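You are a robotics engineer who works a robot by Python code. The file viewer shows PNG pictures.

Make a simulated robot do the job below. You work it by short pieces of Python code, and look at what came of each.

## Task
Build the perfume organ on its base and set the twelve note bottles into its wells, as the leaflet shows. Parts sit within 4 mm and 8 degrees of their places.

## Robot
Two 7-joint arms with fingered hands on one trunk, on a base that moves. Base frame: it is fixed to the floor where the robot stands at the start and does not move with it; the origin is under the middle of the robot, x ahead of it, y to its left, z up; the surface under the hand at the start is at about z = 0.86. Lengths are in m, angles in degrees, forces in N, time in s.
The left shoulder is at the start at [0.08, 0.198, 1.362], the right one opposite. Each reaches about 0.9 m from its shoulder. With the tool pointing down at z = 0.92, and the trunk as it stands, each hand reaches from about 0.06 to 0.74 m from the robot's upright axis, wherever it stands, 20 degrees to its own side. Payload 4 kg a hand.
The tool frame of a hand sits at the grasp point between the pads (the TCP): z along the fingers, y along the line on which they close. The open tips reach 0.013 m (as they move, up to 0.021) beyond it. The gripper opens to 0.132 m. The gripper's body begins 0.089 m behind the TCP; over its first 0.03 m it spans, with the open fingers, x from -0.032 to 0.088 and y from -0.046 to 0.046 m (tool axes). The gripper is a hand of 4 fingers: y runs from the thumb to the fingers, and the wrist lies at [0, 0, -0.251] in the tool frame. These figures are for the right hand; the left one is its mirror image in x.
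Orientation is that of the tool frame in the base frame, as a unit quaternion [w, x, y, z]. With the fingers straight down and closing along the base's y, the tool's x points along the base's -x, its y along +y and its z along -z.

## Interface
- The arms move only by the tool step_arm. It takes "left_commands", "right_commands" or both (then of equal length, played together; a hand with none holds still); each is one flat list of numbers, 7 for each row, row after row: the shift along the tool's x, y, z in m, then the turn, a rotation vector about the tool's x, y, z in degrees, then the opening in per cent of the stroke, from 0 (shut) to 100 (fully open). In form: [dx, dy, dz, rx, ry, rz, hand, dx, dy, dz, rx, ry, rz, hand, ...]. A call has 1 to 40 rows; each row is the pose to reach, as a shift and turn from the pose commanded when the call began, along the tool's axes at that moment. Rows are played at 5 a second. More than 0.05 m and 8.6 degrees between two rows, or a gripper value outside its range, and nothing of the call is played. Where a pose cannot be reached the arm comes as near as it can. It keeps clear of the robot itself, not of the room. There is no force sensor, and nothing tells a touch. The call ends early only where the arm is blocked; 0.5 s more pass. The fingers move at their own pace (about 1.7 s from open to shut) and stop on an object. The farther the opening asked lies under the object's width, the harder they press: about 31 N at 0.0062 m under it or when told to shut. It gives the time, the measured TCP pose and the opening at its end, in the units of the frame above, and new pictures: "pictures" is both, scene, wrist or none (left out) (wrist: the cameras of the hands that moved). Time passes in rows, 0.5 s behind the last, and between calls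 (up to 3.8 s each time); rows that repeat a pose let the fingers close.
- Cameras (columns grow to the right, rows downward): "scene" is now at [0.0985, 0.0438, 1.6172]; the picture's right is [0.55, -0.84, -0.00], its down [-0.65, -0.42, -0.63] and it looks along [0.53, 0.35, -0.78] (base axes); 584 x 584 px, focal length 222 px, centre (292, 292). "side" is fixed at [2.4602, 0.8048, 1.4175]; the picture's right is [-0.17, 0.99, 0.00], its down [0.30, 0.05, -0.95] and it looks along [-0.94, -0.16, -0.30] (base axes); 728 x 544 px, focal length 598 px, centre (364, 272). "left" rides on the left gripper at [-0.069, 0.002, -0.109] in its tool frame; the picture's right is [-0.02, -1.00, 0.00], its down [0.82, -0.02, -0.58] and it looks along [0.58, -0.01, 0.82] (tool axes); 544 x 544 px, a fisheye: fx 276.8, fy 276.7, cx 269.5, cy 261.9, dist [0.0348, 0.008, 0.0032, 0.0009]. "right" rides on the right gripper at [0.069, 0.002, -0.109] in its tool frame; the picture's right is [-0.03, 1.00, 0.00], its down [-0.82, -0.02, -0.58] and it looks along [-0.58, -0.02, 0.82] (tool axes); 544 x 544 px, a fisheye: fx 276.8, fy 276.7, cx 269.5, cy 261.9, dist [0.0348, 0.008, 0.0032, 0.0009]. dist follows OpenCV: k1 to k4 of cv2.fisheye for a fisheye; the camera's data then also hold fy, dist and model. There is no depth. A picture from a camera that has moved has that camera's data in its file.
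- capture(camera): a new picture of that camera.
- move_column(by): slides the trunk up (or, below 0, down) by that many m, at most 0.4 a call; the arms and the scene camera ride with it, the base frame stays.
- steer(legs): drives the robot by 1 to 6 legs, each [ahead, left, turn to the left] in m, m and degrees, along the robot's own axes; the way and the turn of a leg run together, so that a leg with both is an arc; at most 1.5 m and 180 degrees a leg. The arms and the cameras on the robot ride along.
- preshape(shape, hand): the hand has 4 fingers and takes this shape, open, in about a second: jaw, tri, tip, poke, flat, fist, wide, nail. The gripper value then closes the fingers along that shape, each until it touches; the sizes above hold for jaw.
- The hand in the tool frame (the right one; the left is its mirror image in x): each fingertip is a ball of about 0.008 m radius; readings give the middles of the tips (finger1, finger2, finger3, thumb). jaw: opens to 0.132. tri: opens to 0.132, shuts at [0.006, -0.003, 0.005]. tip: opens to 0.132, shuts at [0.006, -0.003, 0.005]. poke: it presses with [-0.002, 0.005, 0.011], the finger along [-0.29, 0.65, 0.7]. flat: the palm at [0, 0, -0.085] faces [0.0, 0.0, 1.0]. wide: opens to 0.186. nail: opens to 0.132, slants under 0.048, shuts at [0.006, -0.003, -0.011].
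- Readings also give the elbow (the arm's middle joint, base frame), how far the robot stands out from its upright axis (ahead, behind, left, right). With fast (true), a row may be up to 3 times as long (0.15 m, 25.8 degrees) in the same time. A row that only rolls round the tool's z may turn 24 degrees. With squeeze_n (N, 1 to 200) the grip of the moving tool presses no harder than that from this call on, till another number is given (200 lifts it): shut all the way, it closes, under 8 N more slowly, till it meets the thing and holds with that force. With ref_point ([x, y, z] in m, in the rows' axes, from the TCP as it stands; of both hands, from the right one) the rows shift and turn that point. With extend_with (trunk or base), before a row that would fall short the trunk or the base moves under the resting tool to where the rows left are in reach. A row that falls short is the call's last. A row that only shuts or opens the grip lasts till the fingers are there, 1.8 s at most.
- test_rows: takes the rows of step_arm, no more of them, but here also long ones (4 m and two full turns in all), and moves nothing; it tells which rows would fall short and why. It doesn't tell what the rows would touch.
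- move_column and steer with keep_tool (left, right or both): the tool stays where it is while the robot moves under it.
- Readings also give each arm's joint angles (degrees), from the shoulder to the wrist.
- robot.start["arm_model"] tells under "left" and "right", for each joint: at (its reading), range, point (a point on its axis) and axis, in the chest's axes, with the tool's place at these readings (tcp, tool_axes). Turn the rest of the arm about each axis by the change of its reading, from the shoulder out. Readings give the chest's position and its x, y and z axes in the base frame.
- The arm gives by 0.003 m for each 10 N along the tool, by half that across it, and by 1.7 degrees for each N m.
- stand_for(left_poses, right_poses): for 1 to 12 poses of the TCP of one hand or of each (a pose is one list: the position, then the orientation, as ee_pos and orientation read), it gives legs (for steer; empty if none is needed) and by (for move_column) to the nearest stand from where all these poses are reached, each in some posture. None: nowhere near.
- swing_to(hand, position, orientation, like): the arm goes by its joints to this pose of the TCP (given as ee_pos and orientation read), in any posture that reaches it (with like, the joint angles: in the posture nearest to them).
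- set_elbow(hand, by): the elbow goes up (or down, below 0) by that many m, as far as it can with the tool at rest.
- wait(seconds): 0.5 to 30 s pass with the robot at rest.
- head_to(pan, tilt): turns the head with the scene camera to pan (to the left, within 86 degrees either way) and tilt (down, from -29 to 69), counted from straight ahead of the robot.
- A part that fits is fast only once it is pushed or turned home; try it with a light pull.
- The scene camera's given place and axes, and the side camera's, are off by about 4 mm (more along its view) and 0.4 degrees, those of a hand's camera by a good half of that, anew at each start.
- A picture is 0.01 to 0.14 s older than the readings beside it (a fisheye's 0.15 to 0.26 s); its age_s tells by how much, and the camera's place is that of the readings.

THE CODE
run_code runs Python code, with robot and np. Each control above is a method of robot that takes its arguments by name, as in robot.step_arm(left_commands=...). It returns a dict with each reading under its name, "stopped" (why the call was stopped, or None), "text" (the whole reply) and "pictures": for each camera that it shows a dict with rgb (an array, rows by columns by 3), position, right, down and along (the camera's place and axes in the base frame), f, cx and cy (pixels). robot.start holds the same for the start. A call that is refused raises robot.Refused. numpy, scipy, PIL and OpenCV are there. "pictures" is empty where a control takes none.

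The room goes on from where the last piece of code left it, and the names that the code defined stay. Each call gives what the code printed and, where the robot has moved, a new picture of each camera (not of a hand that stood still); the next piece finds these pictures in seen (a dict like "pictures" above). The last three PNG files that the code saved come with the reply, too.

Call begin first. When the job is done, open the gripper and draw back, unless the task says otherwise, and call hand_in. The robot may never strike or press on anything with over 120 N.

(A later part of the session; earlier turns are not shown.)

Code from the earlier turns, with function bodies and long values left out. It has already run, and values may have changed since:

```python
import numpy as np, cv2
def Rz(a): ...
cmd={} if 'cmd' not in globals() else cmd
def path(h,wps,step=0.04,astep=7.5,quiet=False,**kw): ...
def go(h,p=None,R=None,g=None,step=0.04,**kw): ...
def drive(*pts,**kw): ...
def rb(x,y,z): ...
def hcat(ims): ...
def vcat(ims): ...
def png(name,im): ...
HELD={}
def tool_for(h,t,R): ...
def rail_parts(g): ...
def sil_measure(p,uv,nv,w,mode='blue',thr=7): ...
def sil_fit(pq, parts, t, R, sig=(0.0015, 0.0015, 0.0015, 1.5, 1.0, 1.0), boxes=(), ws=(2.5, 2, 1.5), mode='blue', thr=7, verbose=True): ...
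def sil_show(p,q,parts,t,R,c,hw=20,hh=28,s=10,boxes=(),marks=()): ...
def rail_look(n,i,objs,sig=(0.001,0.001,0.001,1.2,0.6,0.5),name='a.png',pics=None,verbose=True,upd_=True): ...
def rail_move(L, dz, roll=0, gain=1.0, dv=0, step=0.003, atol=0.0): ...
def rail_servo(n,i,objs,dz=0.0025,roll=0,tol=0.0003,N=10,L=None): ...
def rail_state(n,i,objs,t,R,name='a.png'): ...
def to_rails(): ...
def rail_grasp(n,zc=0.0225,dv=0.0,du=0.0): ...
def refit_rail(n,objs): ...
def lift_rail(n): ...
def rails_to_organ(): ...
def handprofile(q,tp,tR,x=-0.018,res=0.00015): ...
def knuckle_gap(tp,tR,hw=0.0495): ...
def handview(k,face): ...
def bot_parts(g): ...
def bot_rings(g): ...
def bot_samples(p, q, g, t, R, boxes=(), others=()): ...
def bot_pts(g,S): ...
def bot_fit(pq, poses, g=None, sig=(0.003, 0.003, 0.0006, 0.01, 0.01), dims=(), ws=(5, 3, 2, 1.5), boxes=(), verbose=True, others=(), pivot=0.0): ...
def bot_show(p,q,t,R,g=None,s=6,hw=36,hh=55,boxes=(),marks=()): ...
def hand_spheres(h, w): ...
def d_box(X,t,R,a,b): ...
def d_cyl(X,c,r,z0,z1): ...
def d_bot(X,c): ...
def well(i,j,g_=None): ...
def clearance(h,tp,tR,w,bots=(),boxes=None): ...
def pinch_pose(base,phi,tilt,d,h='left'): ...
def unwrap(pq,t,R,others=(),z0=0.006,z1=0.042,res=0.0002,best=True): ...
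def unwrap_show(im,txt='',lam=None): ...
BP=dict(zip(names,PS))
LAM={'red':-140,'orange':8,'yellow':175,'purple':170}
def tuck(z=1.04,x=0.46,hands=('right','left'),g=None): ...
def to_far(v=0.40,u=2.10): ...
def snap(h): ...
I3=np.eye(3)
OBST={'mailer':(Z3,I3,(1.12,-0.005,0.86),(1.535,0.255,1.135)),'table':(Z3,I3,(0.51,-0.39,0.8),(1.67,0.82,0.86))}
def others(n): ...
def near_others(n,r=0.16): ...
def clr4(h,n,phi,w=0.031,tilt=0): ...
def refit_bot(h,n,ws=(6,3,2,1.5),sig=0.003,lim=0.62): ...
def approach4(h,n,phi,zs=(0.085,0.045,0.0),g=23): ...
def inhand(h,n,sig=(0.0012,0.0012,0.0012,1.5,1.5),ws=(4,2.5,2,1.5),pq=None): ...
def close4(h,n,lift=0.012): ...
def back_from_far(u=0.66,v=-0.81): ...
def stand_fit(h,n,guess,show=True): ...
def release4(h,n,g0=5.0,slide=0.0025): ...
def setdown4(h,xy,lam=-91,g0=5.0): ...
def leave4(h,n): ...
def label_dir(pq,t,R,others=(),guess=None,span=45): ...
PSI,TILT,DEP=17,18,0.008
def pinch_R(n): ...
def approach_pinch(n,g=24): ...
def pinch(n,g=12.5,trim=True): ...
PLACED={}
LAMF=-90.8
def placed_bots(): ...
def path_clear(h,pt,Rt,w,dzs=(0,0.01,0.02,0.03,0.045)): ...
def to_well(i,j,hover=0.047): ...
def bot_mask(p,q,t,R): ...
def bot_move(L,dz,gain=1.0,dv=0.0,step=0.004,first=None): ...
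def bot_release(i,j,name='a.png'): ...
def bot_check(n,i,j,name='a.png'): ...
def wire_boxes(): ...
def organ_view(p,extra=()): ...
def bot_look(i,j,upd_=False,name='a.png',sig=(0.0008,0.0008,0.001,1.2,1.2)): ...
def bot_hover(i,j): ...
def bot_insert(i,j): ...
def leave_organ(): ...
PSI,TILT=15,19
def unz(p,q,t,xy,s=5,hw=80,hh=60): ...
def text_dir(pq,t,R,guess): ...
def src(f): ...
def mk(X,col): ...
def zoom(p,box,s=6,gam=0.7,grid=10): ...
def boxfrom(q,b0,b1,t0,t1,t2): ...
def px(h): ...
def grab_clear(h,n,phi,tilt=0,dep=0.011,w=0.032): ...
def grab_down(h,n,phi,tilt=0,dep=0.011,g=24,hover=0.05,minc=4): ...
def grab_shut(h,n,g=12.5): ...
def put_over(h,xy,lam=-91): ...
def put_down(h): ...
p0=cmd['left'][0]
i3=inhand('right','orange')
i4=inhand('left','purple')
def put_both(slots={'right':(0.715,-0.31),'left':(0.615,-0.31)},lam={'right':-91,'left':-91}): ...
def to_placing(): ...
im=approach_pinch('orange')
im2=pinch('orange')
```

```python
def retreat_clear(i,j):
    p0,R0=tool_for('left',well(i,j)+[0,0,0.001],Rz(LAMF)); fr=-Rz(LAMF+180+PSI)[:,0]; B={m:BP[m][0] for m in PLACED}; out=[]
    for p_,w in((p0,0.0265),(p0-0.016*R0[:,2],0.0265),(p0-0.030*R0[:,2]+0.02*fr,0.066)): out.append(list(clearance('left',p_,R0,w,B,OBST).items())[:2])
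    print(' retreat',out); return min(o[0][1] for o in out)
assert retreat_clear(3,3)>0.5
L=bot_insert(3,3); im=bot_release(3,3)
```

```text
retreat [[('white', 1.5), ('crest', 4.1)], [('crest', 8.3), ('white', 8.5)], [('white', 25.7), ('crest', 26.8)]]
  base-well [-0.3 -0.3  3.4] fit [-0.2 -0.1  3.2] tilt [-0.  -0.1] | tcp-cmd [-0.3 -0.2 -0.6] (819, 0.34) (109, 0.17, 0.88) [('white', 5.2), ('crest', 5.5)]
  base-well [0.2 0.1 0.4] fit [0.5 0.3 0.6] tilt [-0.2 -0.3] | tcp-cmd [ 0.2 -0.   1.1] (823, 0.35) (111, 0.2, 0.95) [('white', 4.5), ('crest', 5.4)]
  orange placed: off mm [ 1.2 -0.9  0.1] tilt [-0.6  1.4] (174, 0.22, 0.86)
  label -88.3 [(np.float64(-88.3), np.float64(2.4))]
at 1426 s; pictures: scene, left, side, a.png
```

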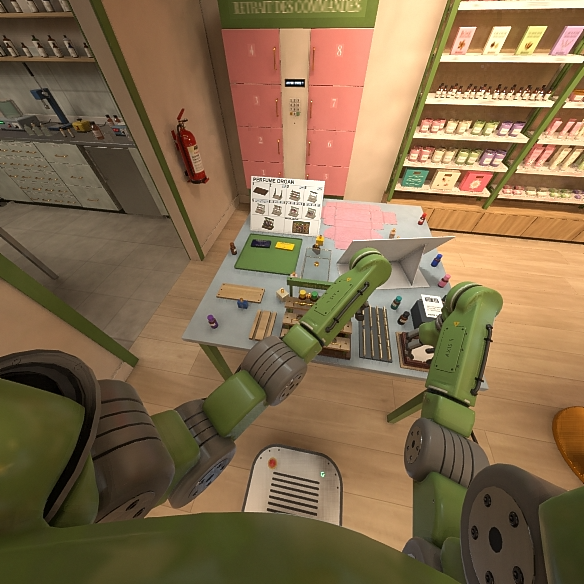

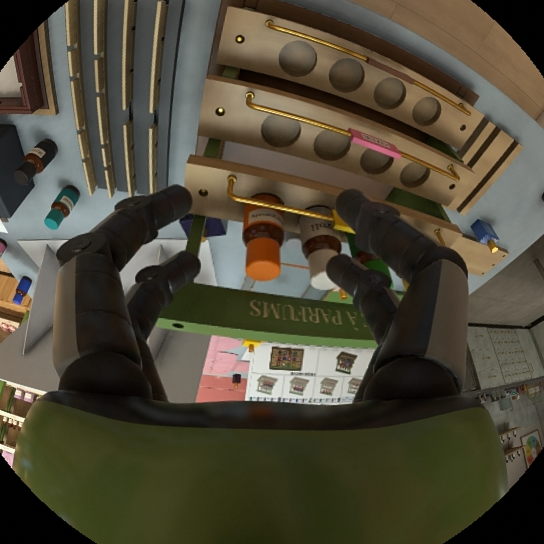

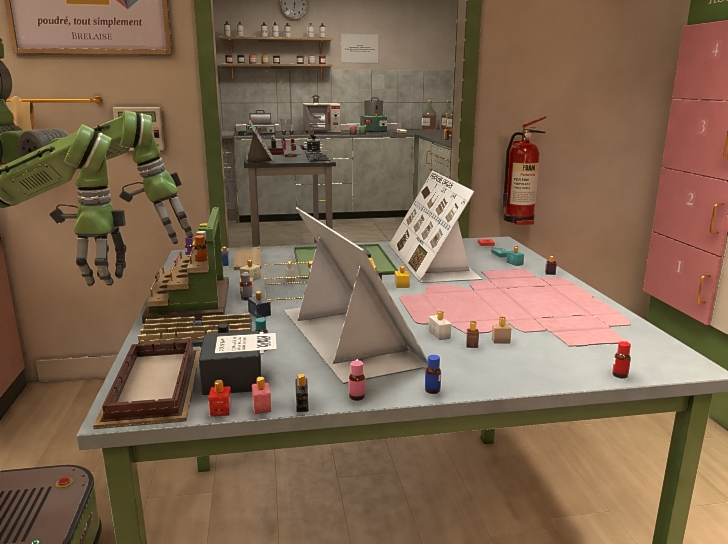

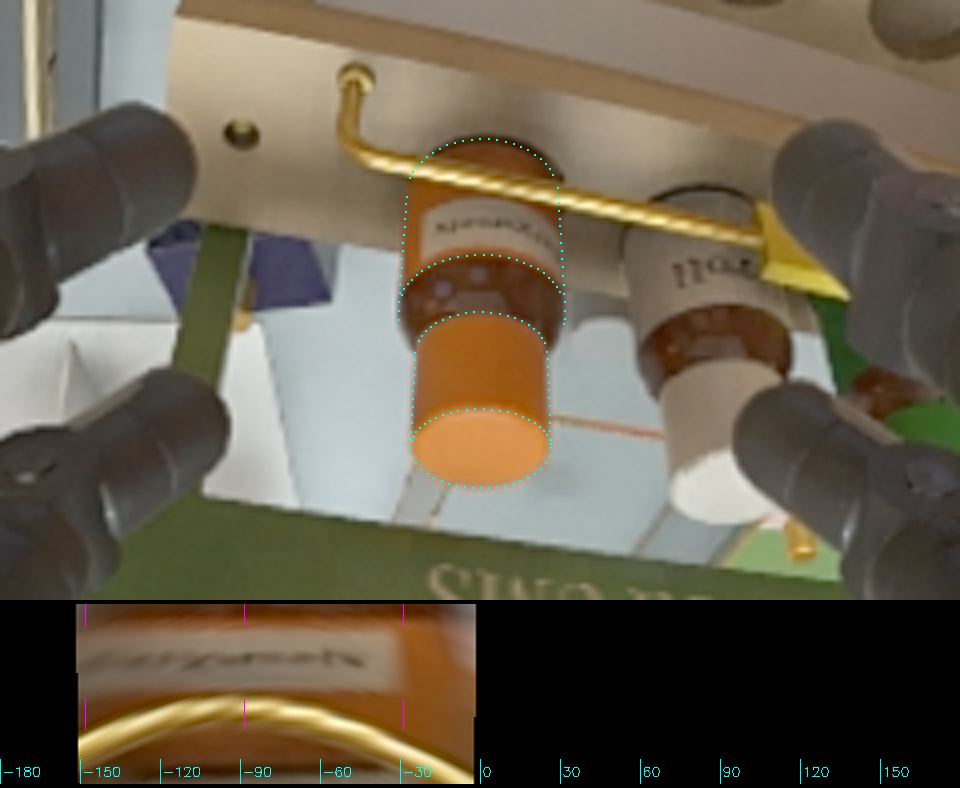

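```python
leave_organ()
for i in (2,1):
    print('row',i)
    for tilt in (15,19,24):
        for psi in (15,22,30,38):
            worst={}
            for j in range(4):
                B={'t%d%d'%(ii,jj):well(ii,jj)+[0,0,0.001] for ii in (3,2,1) for jj in range(4) if ii>i or (ii==i and jj<j)}
                pt,Rt=pinch_pose(well(i,j)+[0,0,0.001],LAMF+180+psi,tilt,DEP)
                for dz in(0,0.012,0.03,0.047):
                    for k,v in clearance('left',pt+[0,0,dz],Rt,0.0265 if dz==0 else 0.018,B,OBST).items():
                        k2='nb' if k=='t%d%d'%(i,j-1) else ('up' if k[0]=='t' and k[1].isdigit() else k); worst[k2]=min(worst.get(k2,99),v)
            print(tilt,psi,sorted(worst.items(),key=lambda kv:kv[1])[:4])
```

```text
row 2
15 15 [('nb', 1.9), ('rail_pink', 7.1), ('rail_yellow', 8.2), ('shelf_3', 11.8)]
15 22 [('rail_yellow', 3.9), ('nb', 4.4), ('rail_pink', 6.5), ('shelf_3', 10.0)]
15 30 [('rail_yellow', -0.8), ('rail_pink', 6.6), ('nb', 7.6), ('shelf_3', 8.2)]
15 38 [('rail_yellow', -5.1), ('up', 4.9), ('shelf_3', 6.7), ('rail_pink', 7.6)]
19 15 [('nb', 2.3), ('rail_pink', 4.6), ('rail_yellow', 9.1), ('shelf_3', 11.8)]
19 22 [('rail_pink', 4.1), ('rail_yellow', 4.7), ('nb', 4.8), ('shelf_3', 10.0)]
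19 30 [('rail_yellow', -0.0), ('rail_pink', 4.2), ('nb', 8.1), ('shelf_3', 8.2)]
19 38 [('rail_yellow', -4.4), ('rail_pink', 5.7), ('up', 5.9), ('shelf_3', 6.7)]
24 15 [('rail_pink', 1.5), ('nb', 2.8), ('rail_yellow', 10.1), ('shelf_3', 11.8)]
24 22 [('rail_pink', 1.2), ('nb', 5.5), ('rail_yellow', 5.8), ('shelf_3', 10.0)]
24 30 [('rail_yellow', 0.9), ('rail_pink', 1.5), ('shelf_3', 8.2), ('nb', 8.3)]
24 38 [('rail_yellow', -3.6), ('rail_pink', 3.7), ('shelf_3', 6.7), ('up', 7.3)]
row 1
15 15 [('nb', 1.8), ('rail_brown', 7.0), ('rail_pink', 10.1), ('shelf_2', 13.7)]
15 22 [('nb', 4.3), ('rail_pink', 5.8), ('rail_brown', 6.5), ('shelf_2', 11.8)]
15 30 [('rail_pink', 1.1), ('rail_brown', 6.5), ('nb', 7.5), ('shelf_2', 9.8)]
15 38 [('rail_pink', -3.3), ('up', 7.1), ('rail_brown', 7.6), ('shelf_2', 8.2)]
19 15 [('nb', 2.2), ('rail_brown', 4.5), ('rail_pink', 11.0), ('shelf_2', 13.7)]
19 22 [('rail_brown', 4.1), ('nb', 4.8), ('rail_pink', 6.6), ('shelf_2', 11.8)]
19 30 [('rail_pink', 1.8), ('rail_brown', 4.2), ('nb', 8.0), ('shelf_2', 9.8)]
19 38 [('rail_pink', -2.6), ('rail_brown', 5.7), ('shelf_2', 8.2), ('up', 8.2)]
24 15 [('rail_brown', 1.4), ('nb', 2.7), ('rail_pink', 12.0), ('shelf_2', 13.7)]
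24 22 [('rail_brown', 1.2), ('nb', 5.4), ('rail_pink', 7.6), ('shelf_2', 11.8)]
24 30 [('rail_brown', 1.5), ('rail_pink', 2.7), ('nb', 8.3), ('shelf_2', 9.8)]
24 38 [('rail_pink', -1.7), ('rail_brown', 3.8), ('shelf_2', 8.2), ('up', 9.6)]
at 1429 s; pictures: scene, left, side
```

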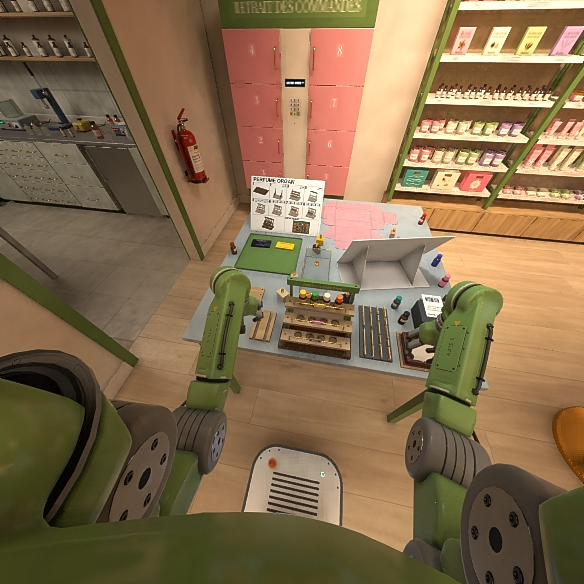

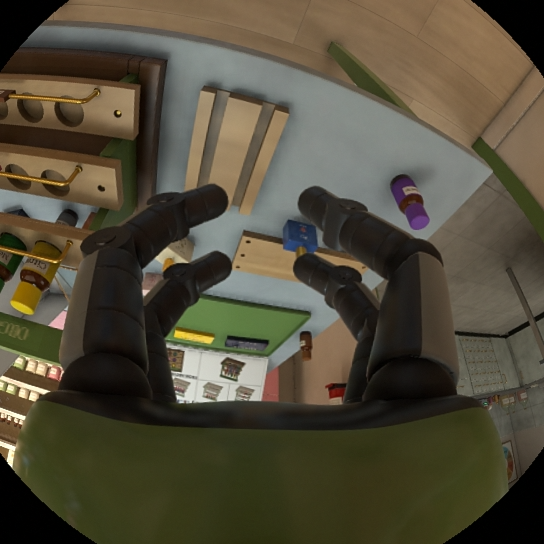

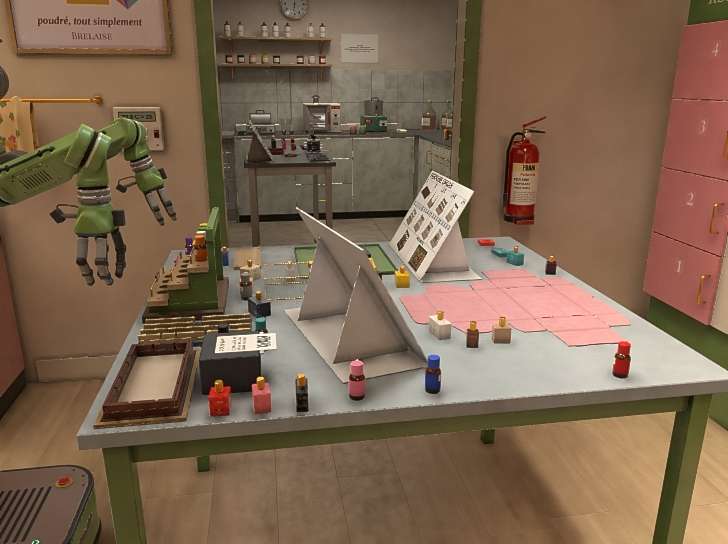

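```python
TILT=15; PSI=17
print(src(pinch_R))
im=approach_pinch('purple'); im2=pinch('purple'); png('b.png',hcat([im,im2]))
assert retreat_clear(2,0)>1
L=bot_hover(2,0)
```

```text
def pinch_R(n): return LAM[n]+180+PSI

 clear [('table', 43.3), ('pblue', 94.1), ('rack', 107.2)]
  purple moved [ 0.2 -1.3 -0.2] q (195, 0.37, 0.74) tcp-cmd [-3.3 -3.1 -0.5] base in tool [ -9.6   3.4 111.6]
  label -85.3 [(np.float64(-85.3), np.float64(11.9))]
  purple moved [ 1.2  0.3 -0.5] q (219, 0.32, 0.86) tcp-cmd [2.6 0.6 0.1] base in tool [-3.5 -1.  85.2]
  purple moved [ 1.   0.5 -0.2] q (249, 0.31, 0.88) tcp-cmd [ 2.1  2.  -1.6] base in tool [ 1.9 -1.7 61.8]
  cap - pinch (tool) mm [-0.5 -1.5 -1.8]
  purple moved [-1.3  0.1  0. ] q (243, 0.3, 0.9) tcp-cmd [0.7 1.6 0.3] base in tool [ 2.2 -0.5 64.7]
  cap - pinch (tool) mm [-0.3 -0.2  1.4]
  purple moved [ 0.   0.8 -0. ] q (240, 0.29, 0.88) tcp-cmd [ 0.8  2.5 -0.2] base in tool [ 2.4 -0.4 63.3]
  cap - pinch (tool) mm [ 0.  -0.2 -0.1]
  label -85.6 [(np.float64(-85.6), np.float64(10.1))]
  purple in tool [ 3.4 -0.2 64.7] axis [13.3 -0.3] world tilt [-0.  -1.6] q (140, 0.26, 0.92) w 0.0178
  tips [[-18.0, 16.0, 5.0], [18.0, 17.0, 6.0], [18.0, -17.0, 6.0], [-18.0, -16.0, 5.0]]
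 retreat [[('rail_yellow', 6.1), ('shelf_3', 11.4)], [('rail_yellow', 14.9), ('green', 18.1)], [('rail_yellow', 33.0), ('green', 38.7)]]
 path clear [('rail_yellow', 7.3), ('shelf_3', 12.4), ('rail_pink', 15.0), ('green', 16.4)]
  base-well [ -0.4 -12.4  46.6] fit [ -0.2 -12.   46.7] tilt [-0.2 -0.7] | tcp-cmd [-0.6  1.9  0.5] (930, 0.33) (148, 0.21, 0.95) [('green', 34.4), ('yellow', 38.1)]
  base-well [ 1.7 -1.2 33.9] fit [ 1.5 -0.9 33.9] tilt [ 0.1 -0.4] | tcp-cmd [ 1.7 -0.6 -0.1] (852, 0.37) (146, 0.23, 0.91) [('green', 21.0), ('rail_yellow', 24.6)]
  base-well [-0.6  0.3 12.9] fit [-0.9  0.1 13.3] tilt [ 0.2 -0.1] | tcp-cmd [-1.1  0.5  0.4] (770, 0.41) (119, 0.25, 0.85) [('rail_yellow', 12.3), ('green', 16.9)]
at 1448 s; pictures: scene, left, side, b.png, a.png
```

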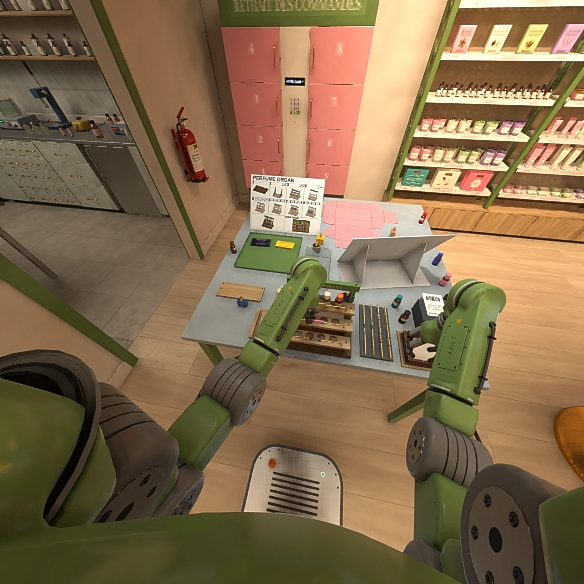

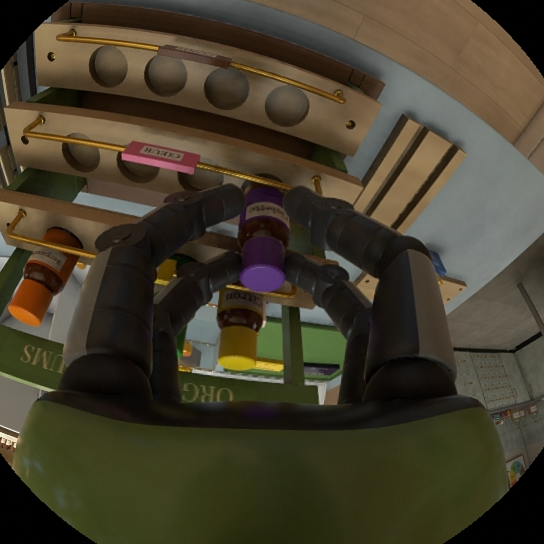

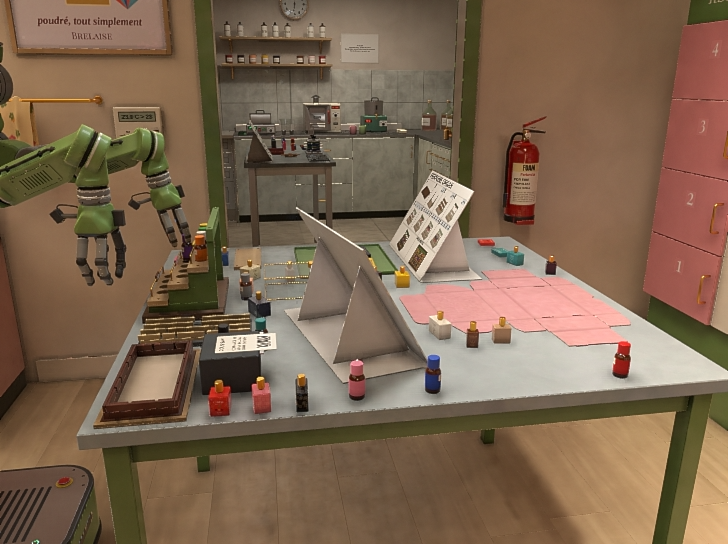

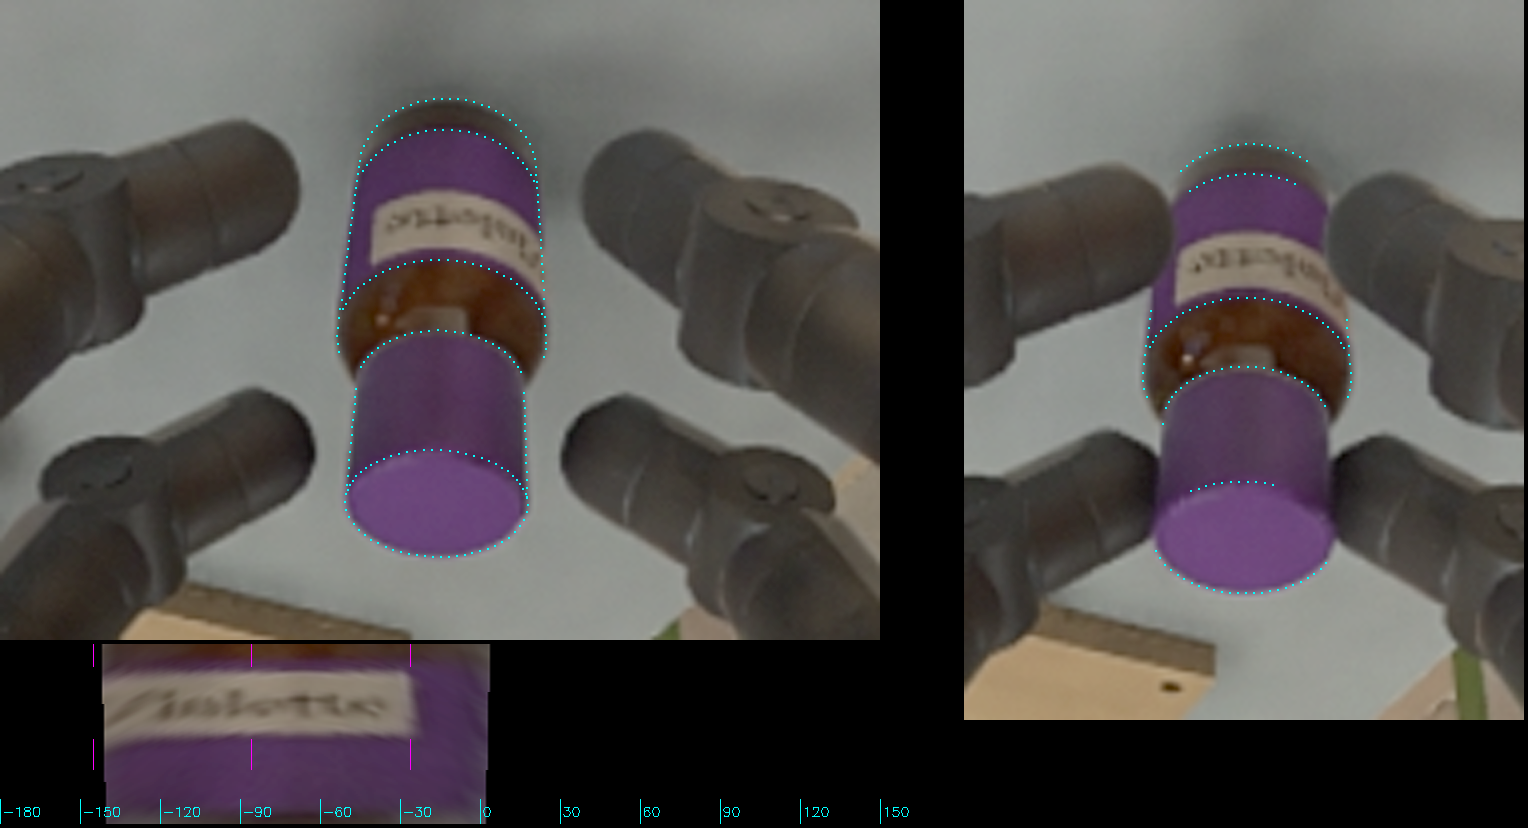

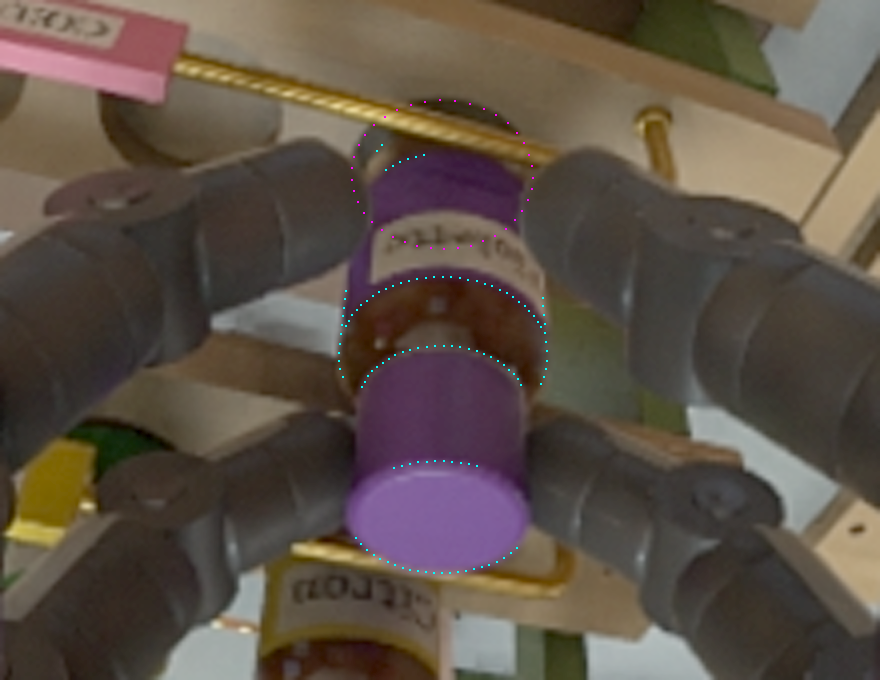

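```python
L=bot_insert(2,0); im=bot_release(2,0)
```

```text
base-well [ 0.3 -0.2  2.8] fit [ 0.5 -1.1  3.4] tilt [-0.1  0.3] | tcp-cmd [ 0.4 -0.2 -1.2] (686, 0.39) (109, 0.3, 0.71) [('rail_yellow', 8.7), ('shelf_3', 14.6)]
  base-well [ 1.5 -0.  -0.4] fit [ 1.6 -2.   0.6] tilt [-0.1  1.3] | tcp-cmd [ 1.7 -0.2  0.4] (677, 0.42) (121, 0.41, 0.78) [('rail_yellow', 7.7), ('shelf_3', 12.5)]
  purple placed: off mm [ 1.2 -1.6  0.4] tilt [-0.2  1.5] (174, 0.47, 0.74)
  label -88.3 [(np.float64(-88.3), np.float64(7.6))]
at 1457 s; pictures: scene, left, side, a.png
```

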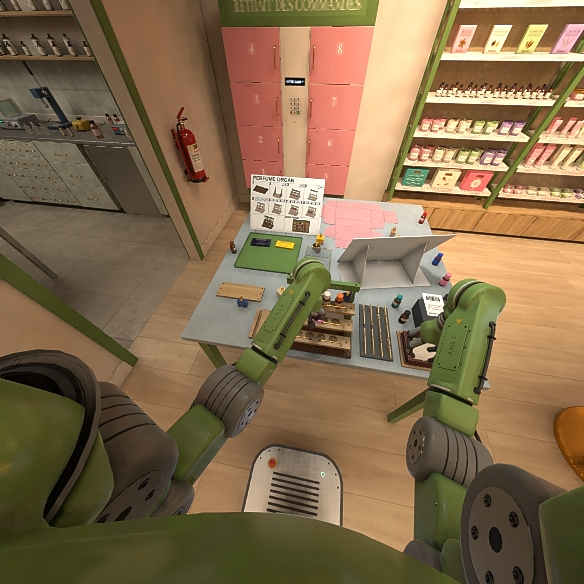

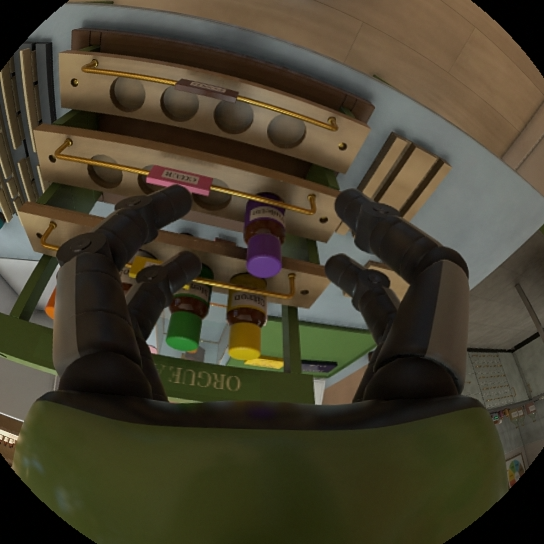

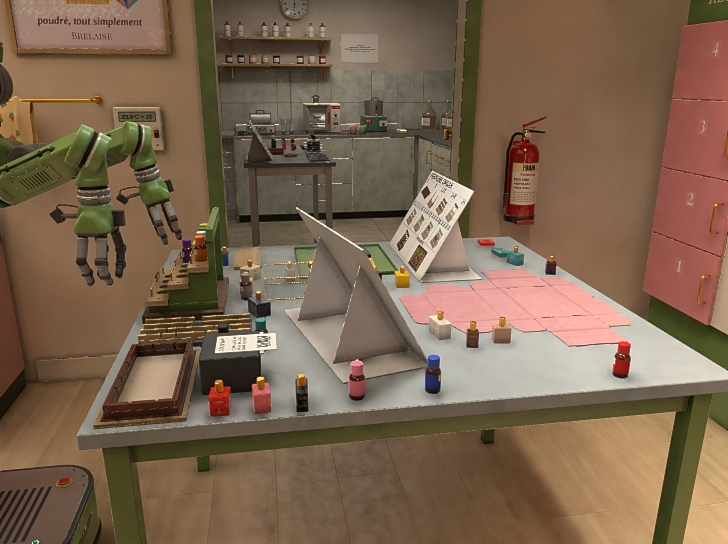

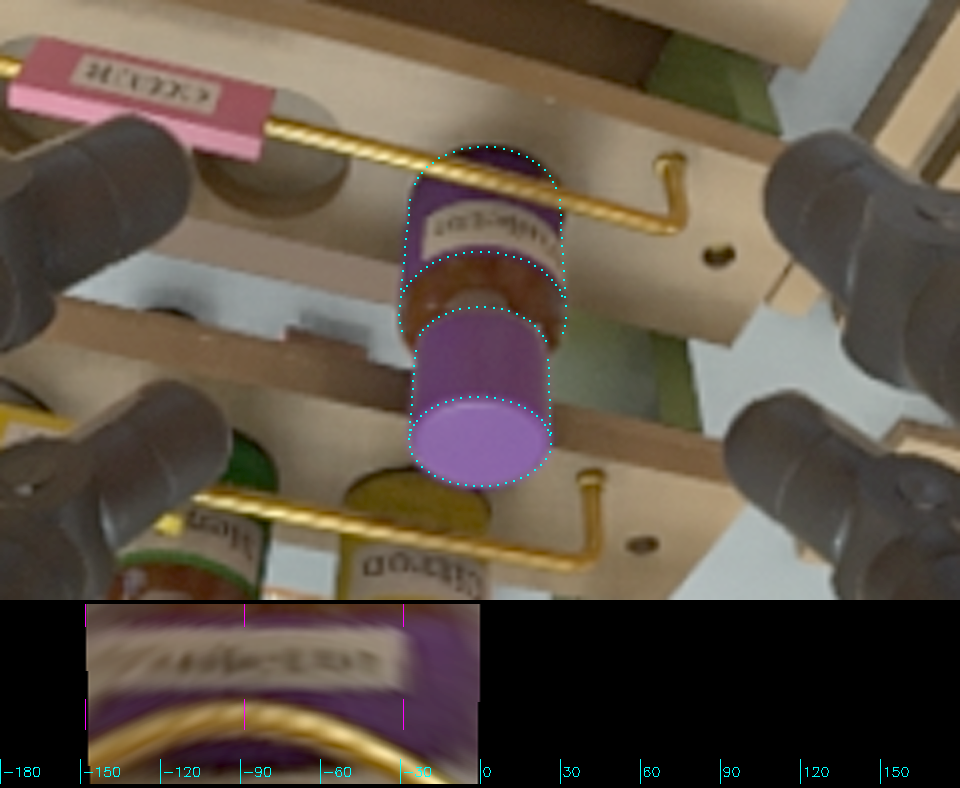

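```python
leave_organ(); tuck(g=24); drive((1.05,-0.89,90)); to_far(v=0.15,u=2.12)
for phi in(210,225,240): print('blue',phi,grab_clear('right','blue',phi))
for phi in(230,245,260): print('pink',phi,grab_clear('left','pink',phi))
```

```text
robot [ 1.052 -0.895 90.   ] out [0.52, 0.275, 0.289, 0.284]
robot [ 1.452 -0.886 91.   ] out [0.525, 0.275, 0.292, 0.281]
robot [  2.014  -0.819 100.2  ] out [0.526, 0.275, 0.291, 0.281]
robot [ 2.056 -0.553 99.8  ] out [0.528, 0.275, 0.289, 0.283]
robot [ 2.079 -0.059 99.4  ] out [0.527, 0.275, 0.288, 0.284]
robot [   2.124    0.15  -178.9  ] out [0.526, 0.275, 0.29, 0.283]
blue 210 [('mailer', 45.5), ('table', 49.6), ('pink', 89.0), ('pbrown', 146.4)]
blue 225 [('mailer', 35.0), ('table', 49.6), ('pink', 98.7), ('pbrown', 142.3)]
blue 240 [('mailer', 27.0), ('table', 49.6), ('pink', 108.3), ('pbrown', 140.4)]
pink 230 [('mailer', 30.0), ('pblack', 44.5), ('table', 49.6), ('blue', 71.4)]
pink 245 [('mailer', 22.9), ('table', 49.6), ('pblack', 51.9), ('blue', 76.8)]
pink 260 [('mailer', 19.0), ('table', 49.6), ('pblack', 59.3), ('blue', 86.3)]
at 1480 s; pictures: scene, right, left, side
```

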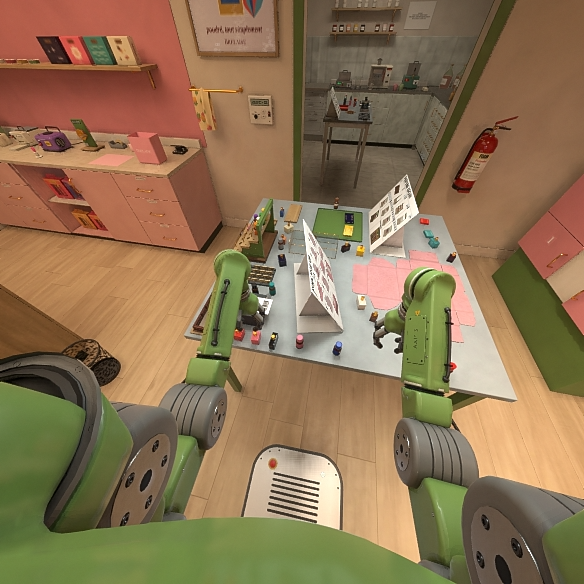

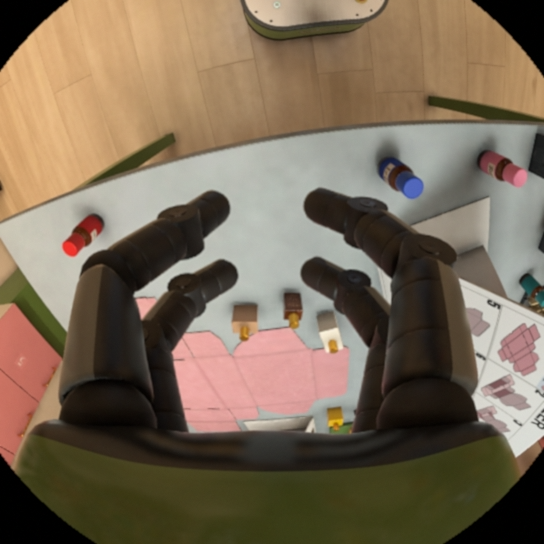

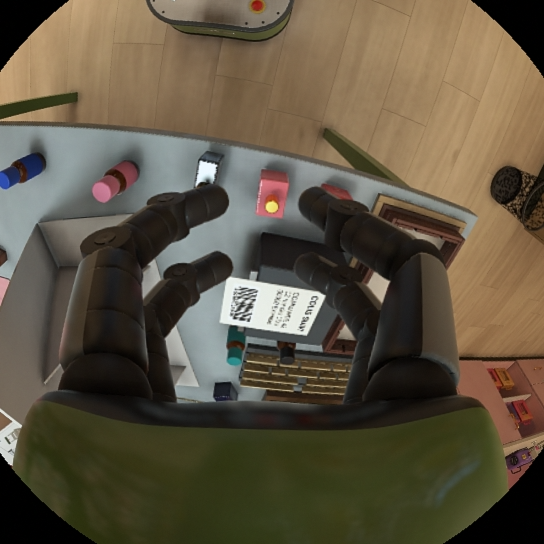

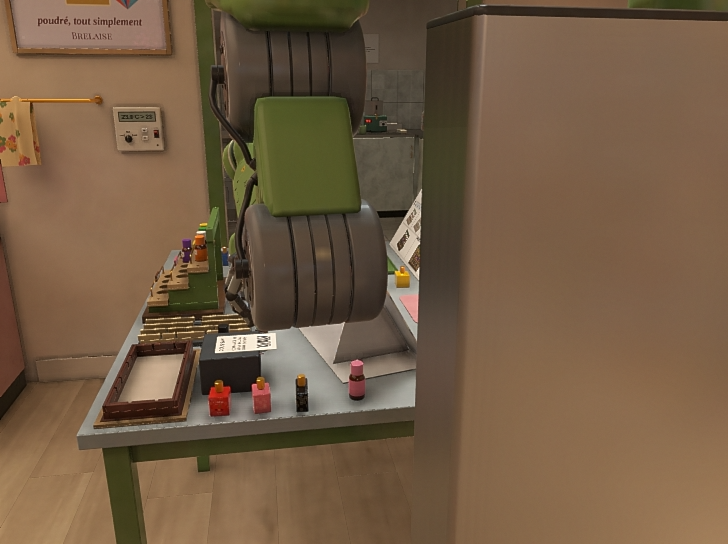

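```python
def over_and_down(h,n,phi,z=1.03,**kw):
    pt,Rt=pinch_pose(BP[n][0],phi,0,0.011,h); go(h,np.r_[pt[:2],z],Rt,quiet=True)
    im=grab_down(h,n,phi,**kw); p,q,t=refit_bot.last; lam,im2=label_dir([(p,q)],t,I3,guess=LAM[n]); png('a.png',vcat([im,im2])); return lam
def shut_and_up(h,n):
    im=grab_shut(h,n); p0=cmd[h][0]; path(h,[(p0+[0,0,0.03],None,None,0.012),(np.r_[p0[:2],1.04],None,None,0.025)],quiet=True); tuck(hands=(h,)); return im
lam=over_and_down('right','blue',220)
```

```text
clear [('mailer', 38.2), ('table', 49.6), ('pink', 95.2), ('pbrown', 143.2)]
  blue moved [-1.4 -0.1  0. ] q (160, 0.27, 0.88) tcp-cmd [-2.8  2.5  0. ] base in tool [-18.7   3.  112.4]
  blue moved [ 1.7 -0.6  0.2] q (180, 0.21, 0.9) tcp-cmd [ 2.4 -0.6  1.1] base in tool [-18.8  -0.4  87.2]
  blue moved [-0.9  0.5  0.5] q (212, 0.26, 0.83) tcp-cmd [-1.2  0.5 -0.8] base in tool [-17.3   0.1  61.3]
  cap - pinch (tool) mm [ 0.3  0.2 -0.6]
  label 83.8 [(np.float64(83.8), np.float64(12.0))]
at 1487 s; pictures: scene, right, side, a.png
```

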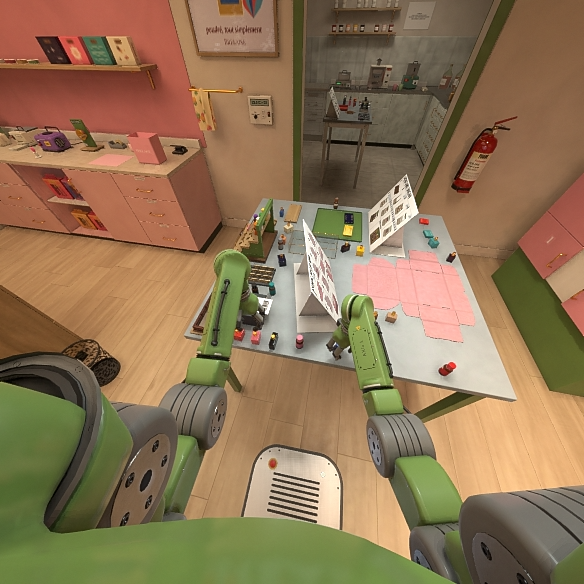

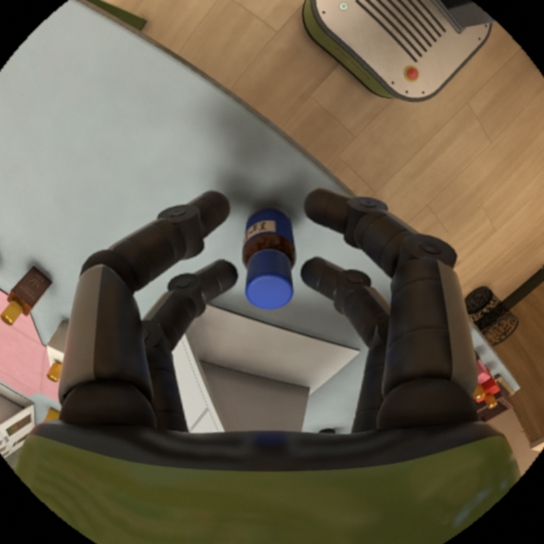

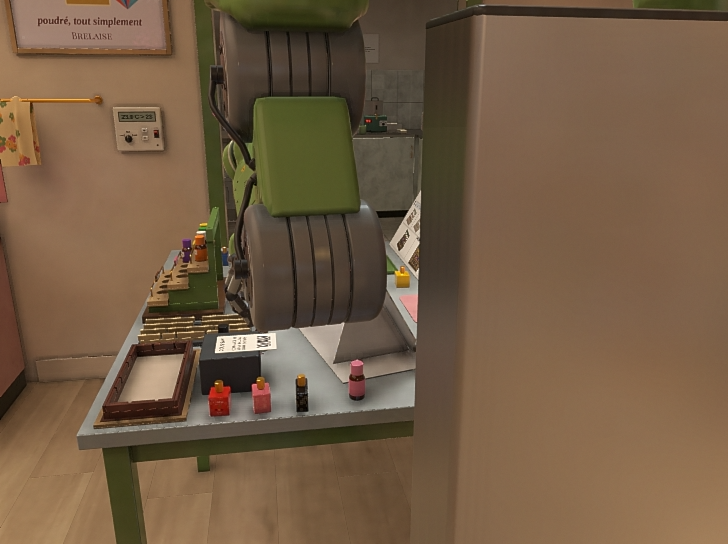

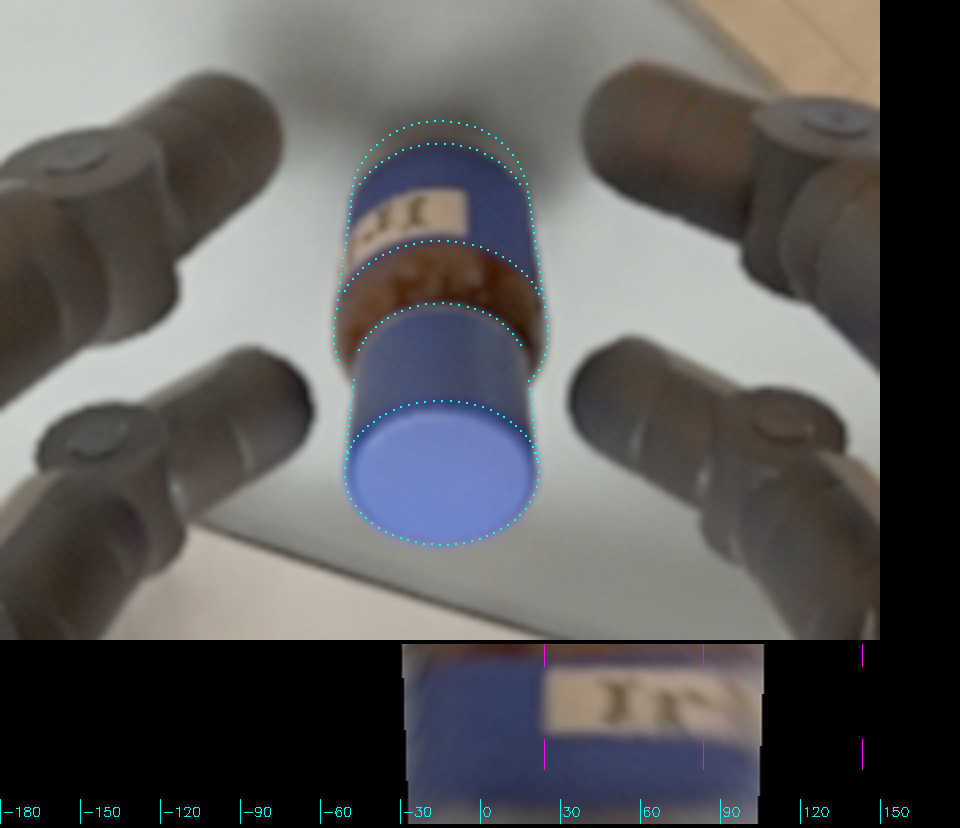

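```python
LAM['blue']=lam; im=shut_and_up('right','blue'); png('b.png',im)
lam=over_and_down('left','pink',237)
```

```text
blue in tool [-16.2   0.7  61.4] axis [-1.1 -0.4] world tilt [-0.8 -0.1] q (123, 0.25, 0.8) w 0.0162
 clear [('mailer', 26.3), ('pblack', 48.0), ('table', 49.6), ('blue', 72.9)]
  pink moved [ 0.   1.  -0.2] q (169, 0.27, 0.93) tcp-cmd [-0.7 -1.8  0.1] base in tool [ 15.1   1.1 112.7]
  pink moved [ 1.6 -0.4 -0.2] q (192, 0.29, 0.91) tcp-cmd [2.6 1.5 0.9] base in tool [19.9  0.  87.5]
  pink moved [-1.9  0.4  0.4] q (231, 0.24, 0.9) tcp-cmd [-1.4  0.7  0.4] base in tool [18.9  0.2 62.3]
  cap - pinch (tool) mm [0.6 0.2 0.3]
  label 129.2 [(np.float64(129.2), np.float64(7.3))]
at 1501 s; pictures: scene, right, left, side, b.png, a.png
```

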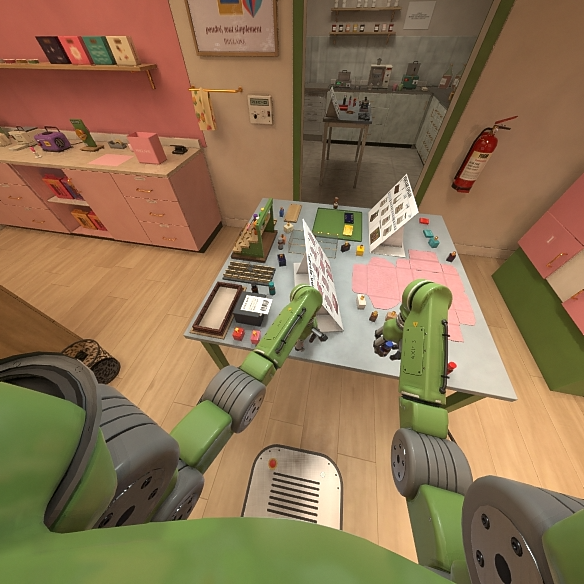

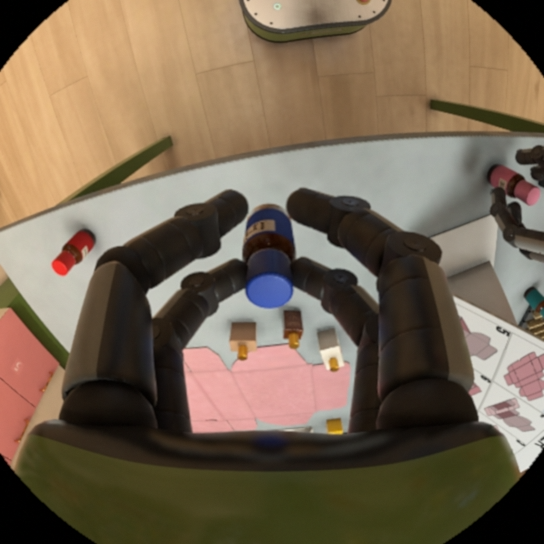

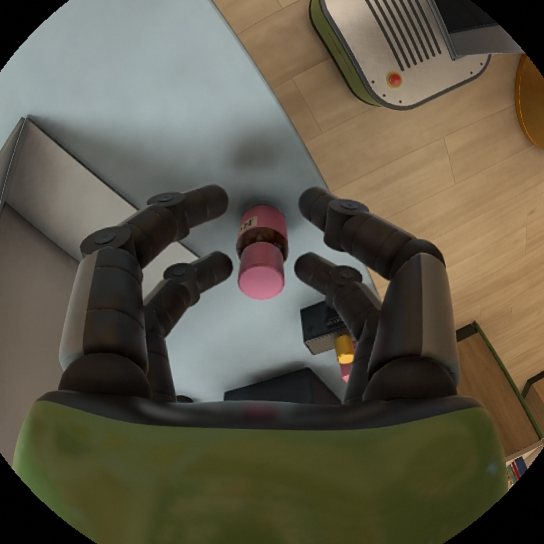

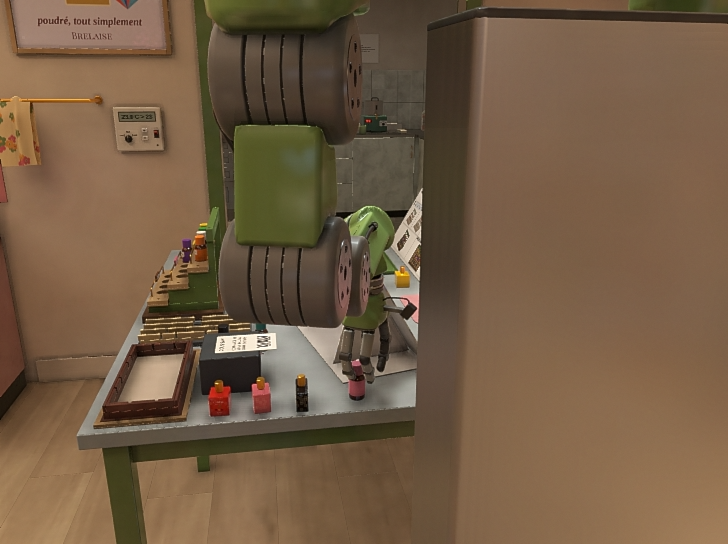

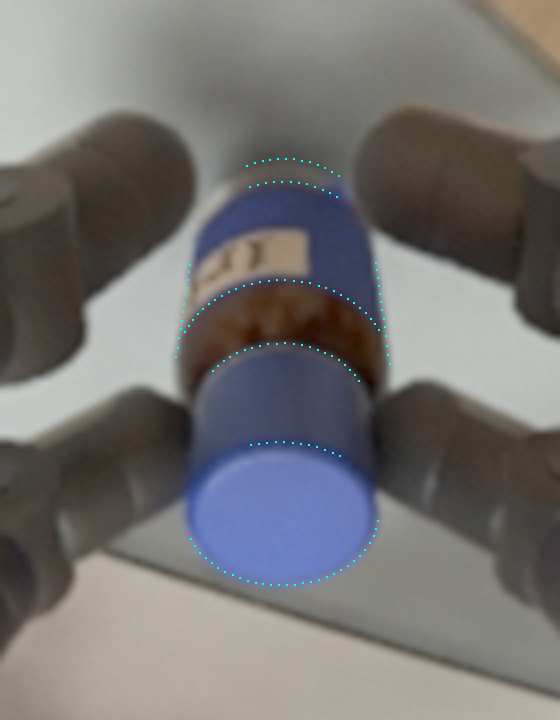

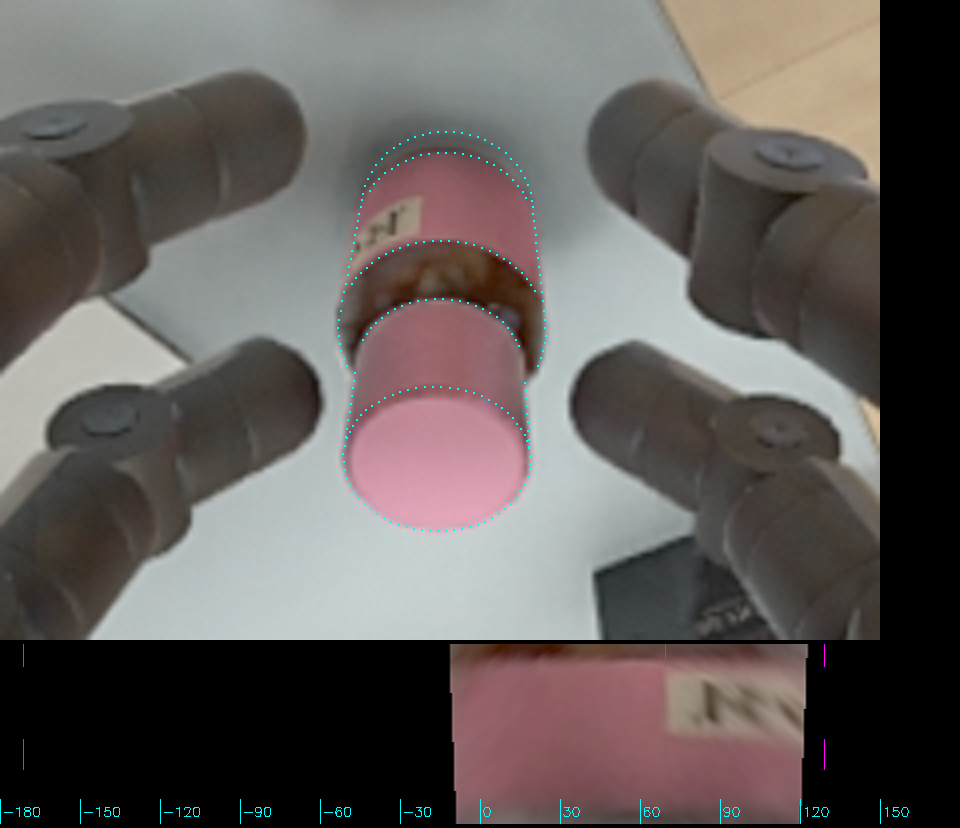

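```python
LAM['pink']=lam; im=shut_and_up('left','pink')
back_from_far()
i3=inhand('right','blue'); i4=inhand('left','pink'); png('a.png',hcat([i3,i4]))
```

```text
pink in tool [18.4  0.5 63. ] axis [-0.1 -0.7] world tilt [ 0.5 -0.6] q (133, 0.18, 0.97) w 0.0157
robot [  2.08   -0.005 110.   ] out [0.52, 0.275, 0.278, 0.28]
robot [  2.068  -0.559 100.8  ] out [0.519, 0.275, 0.278, 0.28]
robot [  2.015  -0.823 100.2  ] out [0.518, 0.275, 0.279, 0.28]
robot [ 1.437 -0.882 88.8  ] out [0.52, 0.275, 0.279, 0.28]
robot [ 0.673 -0.881 91.2  ] out [0.52, 0.275, 0.28, 0.279]
robot [ 0.661 -0.808 90.1  ] out [0.521, 0.275, 0.279, 0.28]
  blue in tool [-17.1   0.8  61.1] axis [-0.1 -1.2] world tilt [1.5 0. ] q (141, 0.29, 0.8) w 0.0161
  pink in tool [18.3 -0.7 62.4] axis [0.1 0.4] world tilt [-0.   0.4] q (140, 0.22, 0.94) w 0.0157
at 1575 s; pictures: scene, right, left, side, a.png
```

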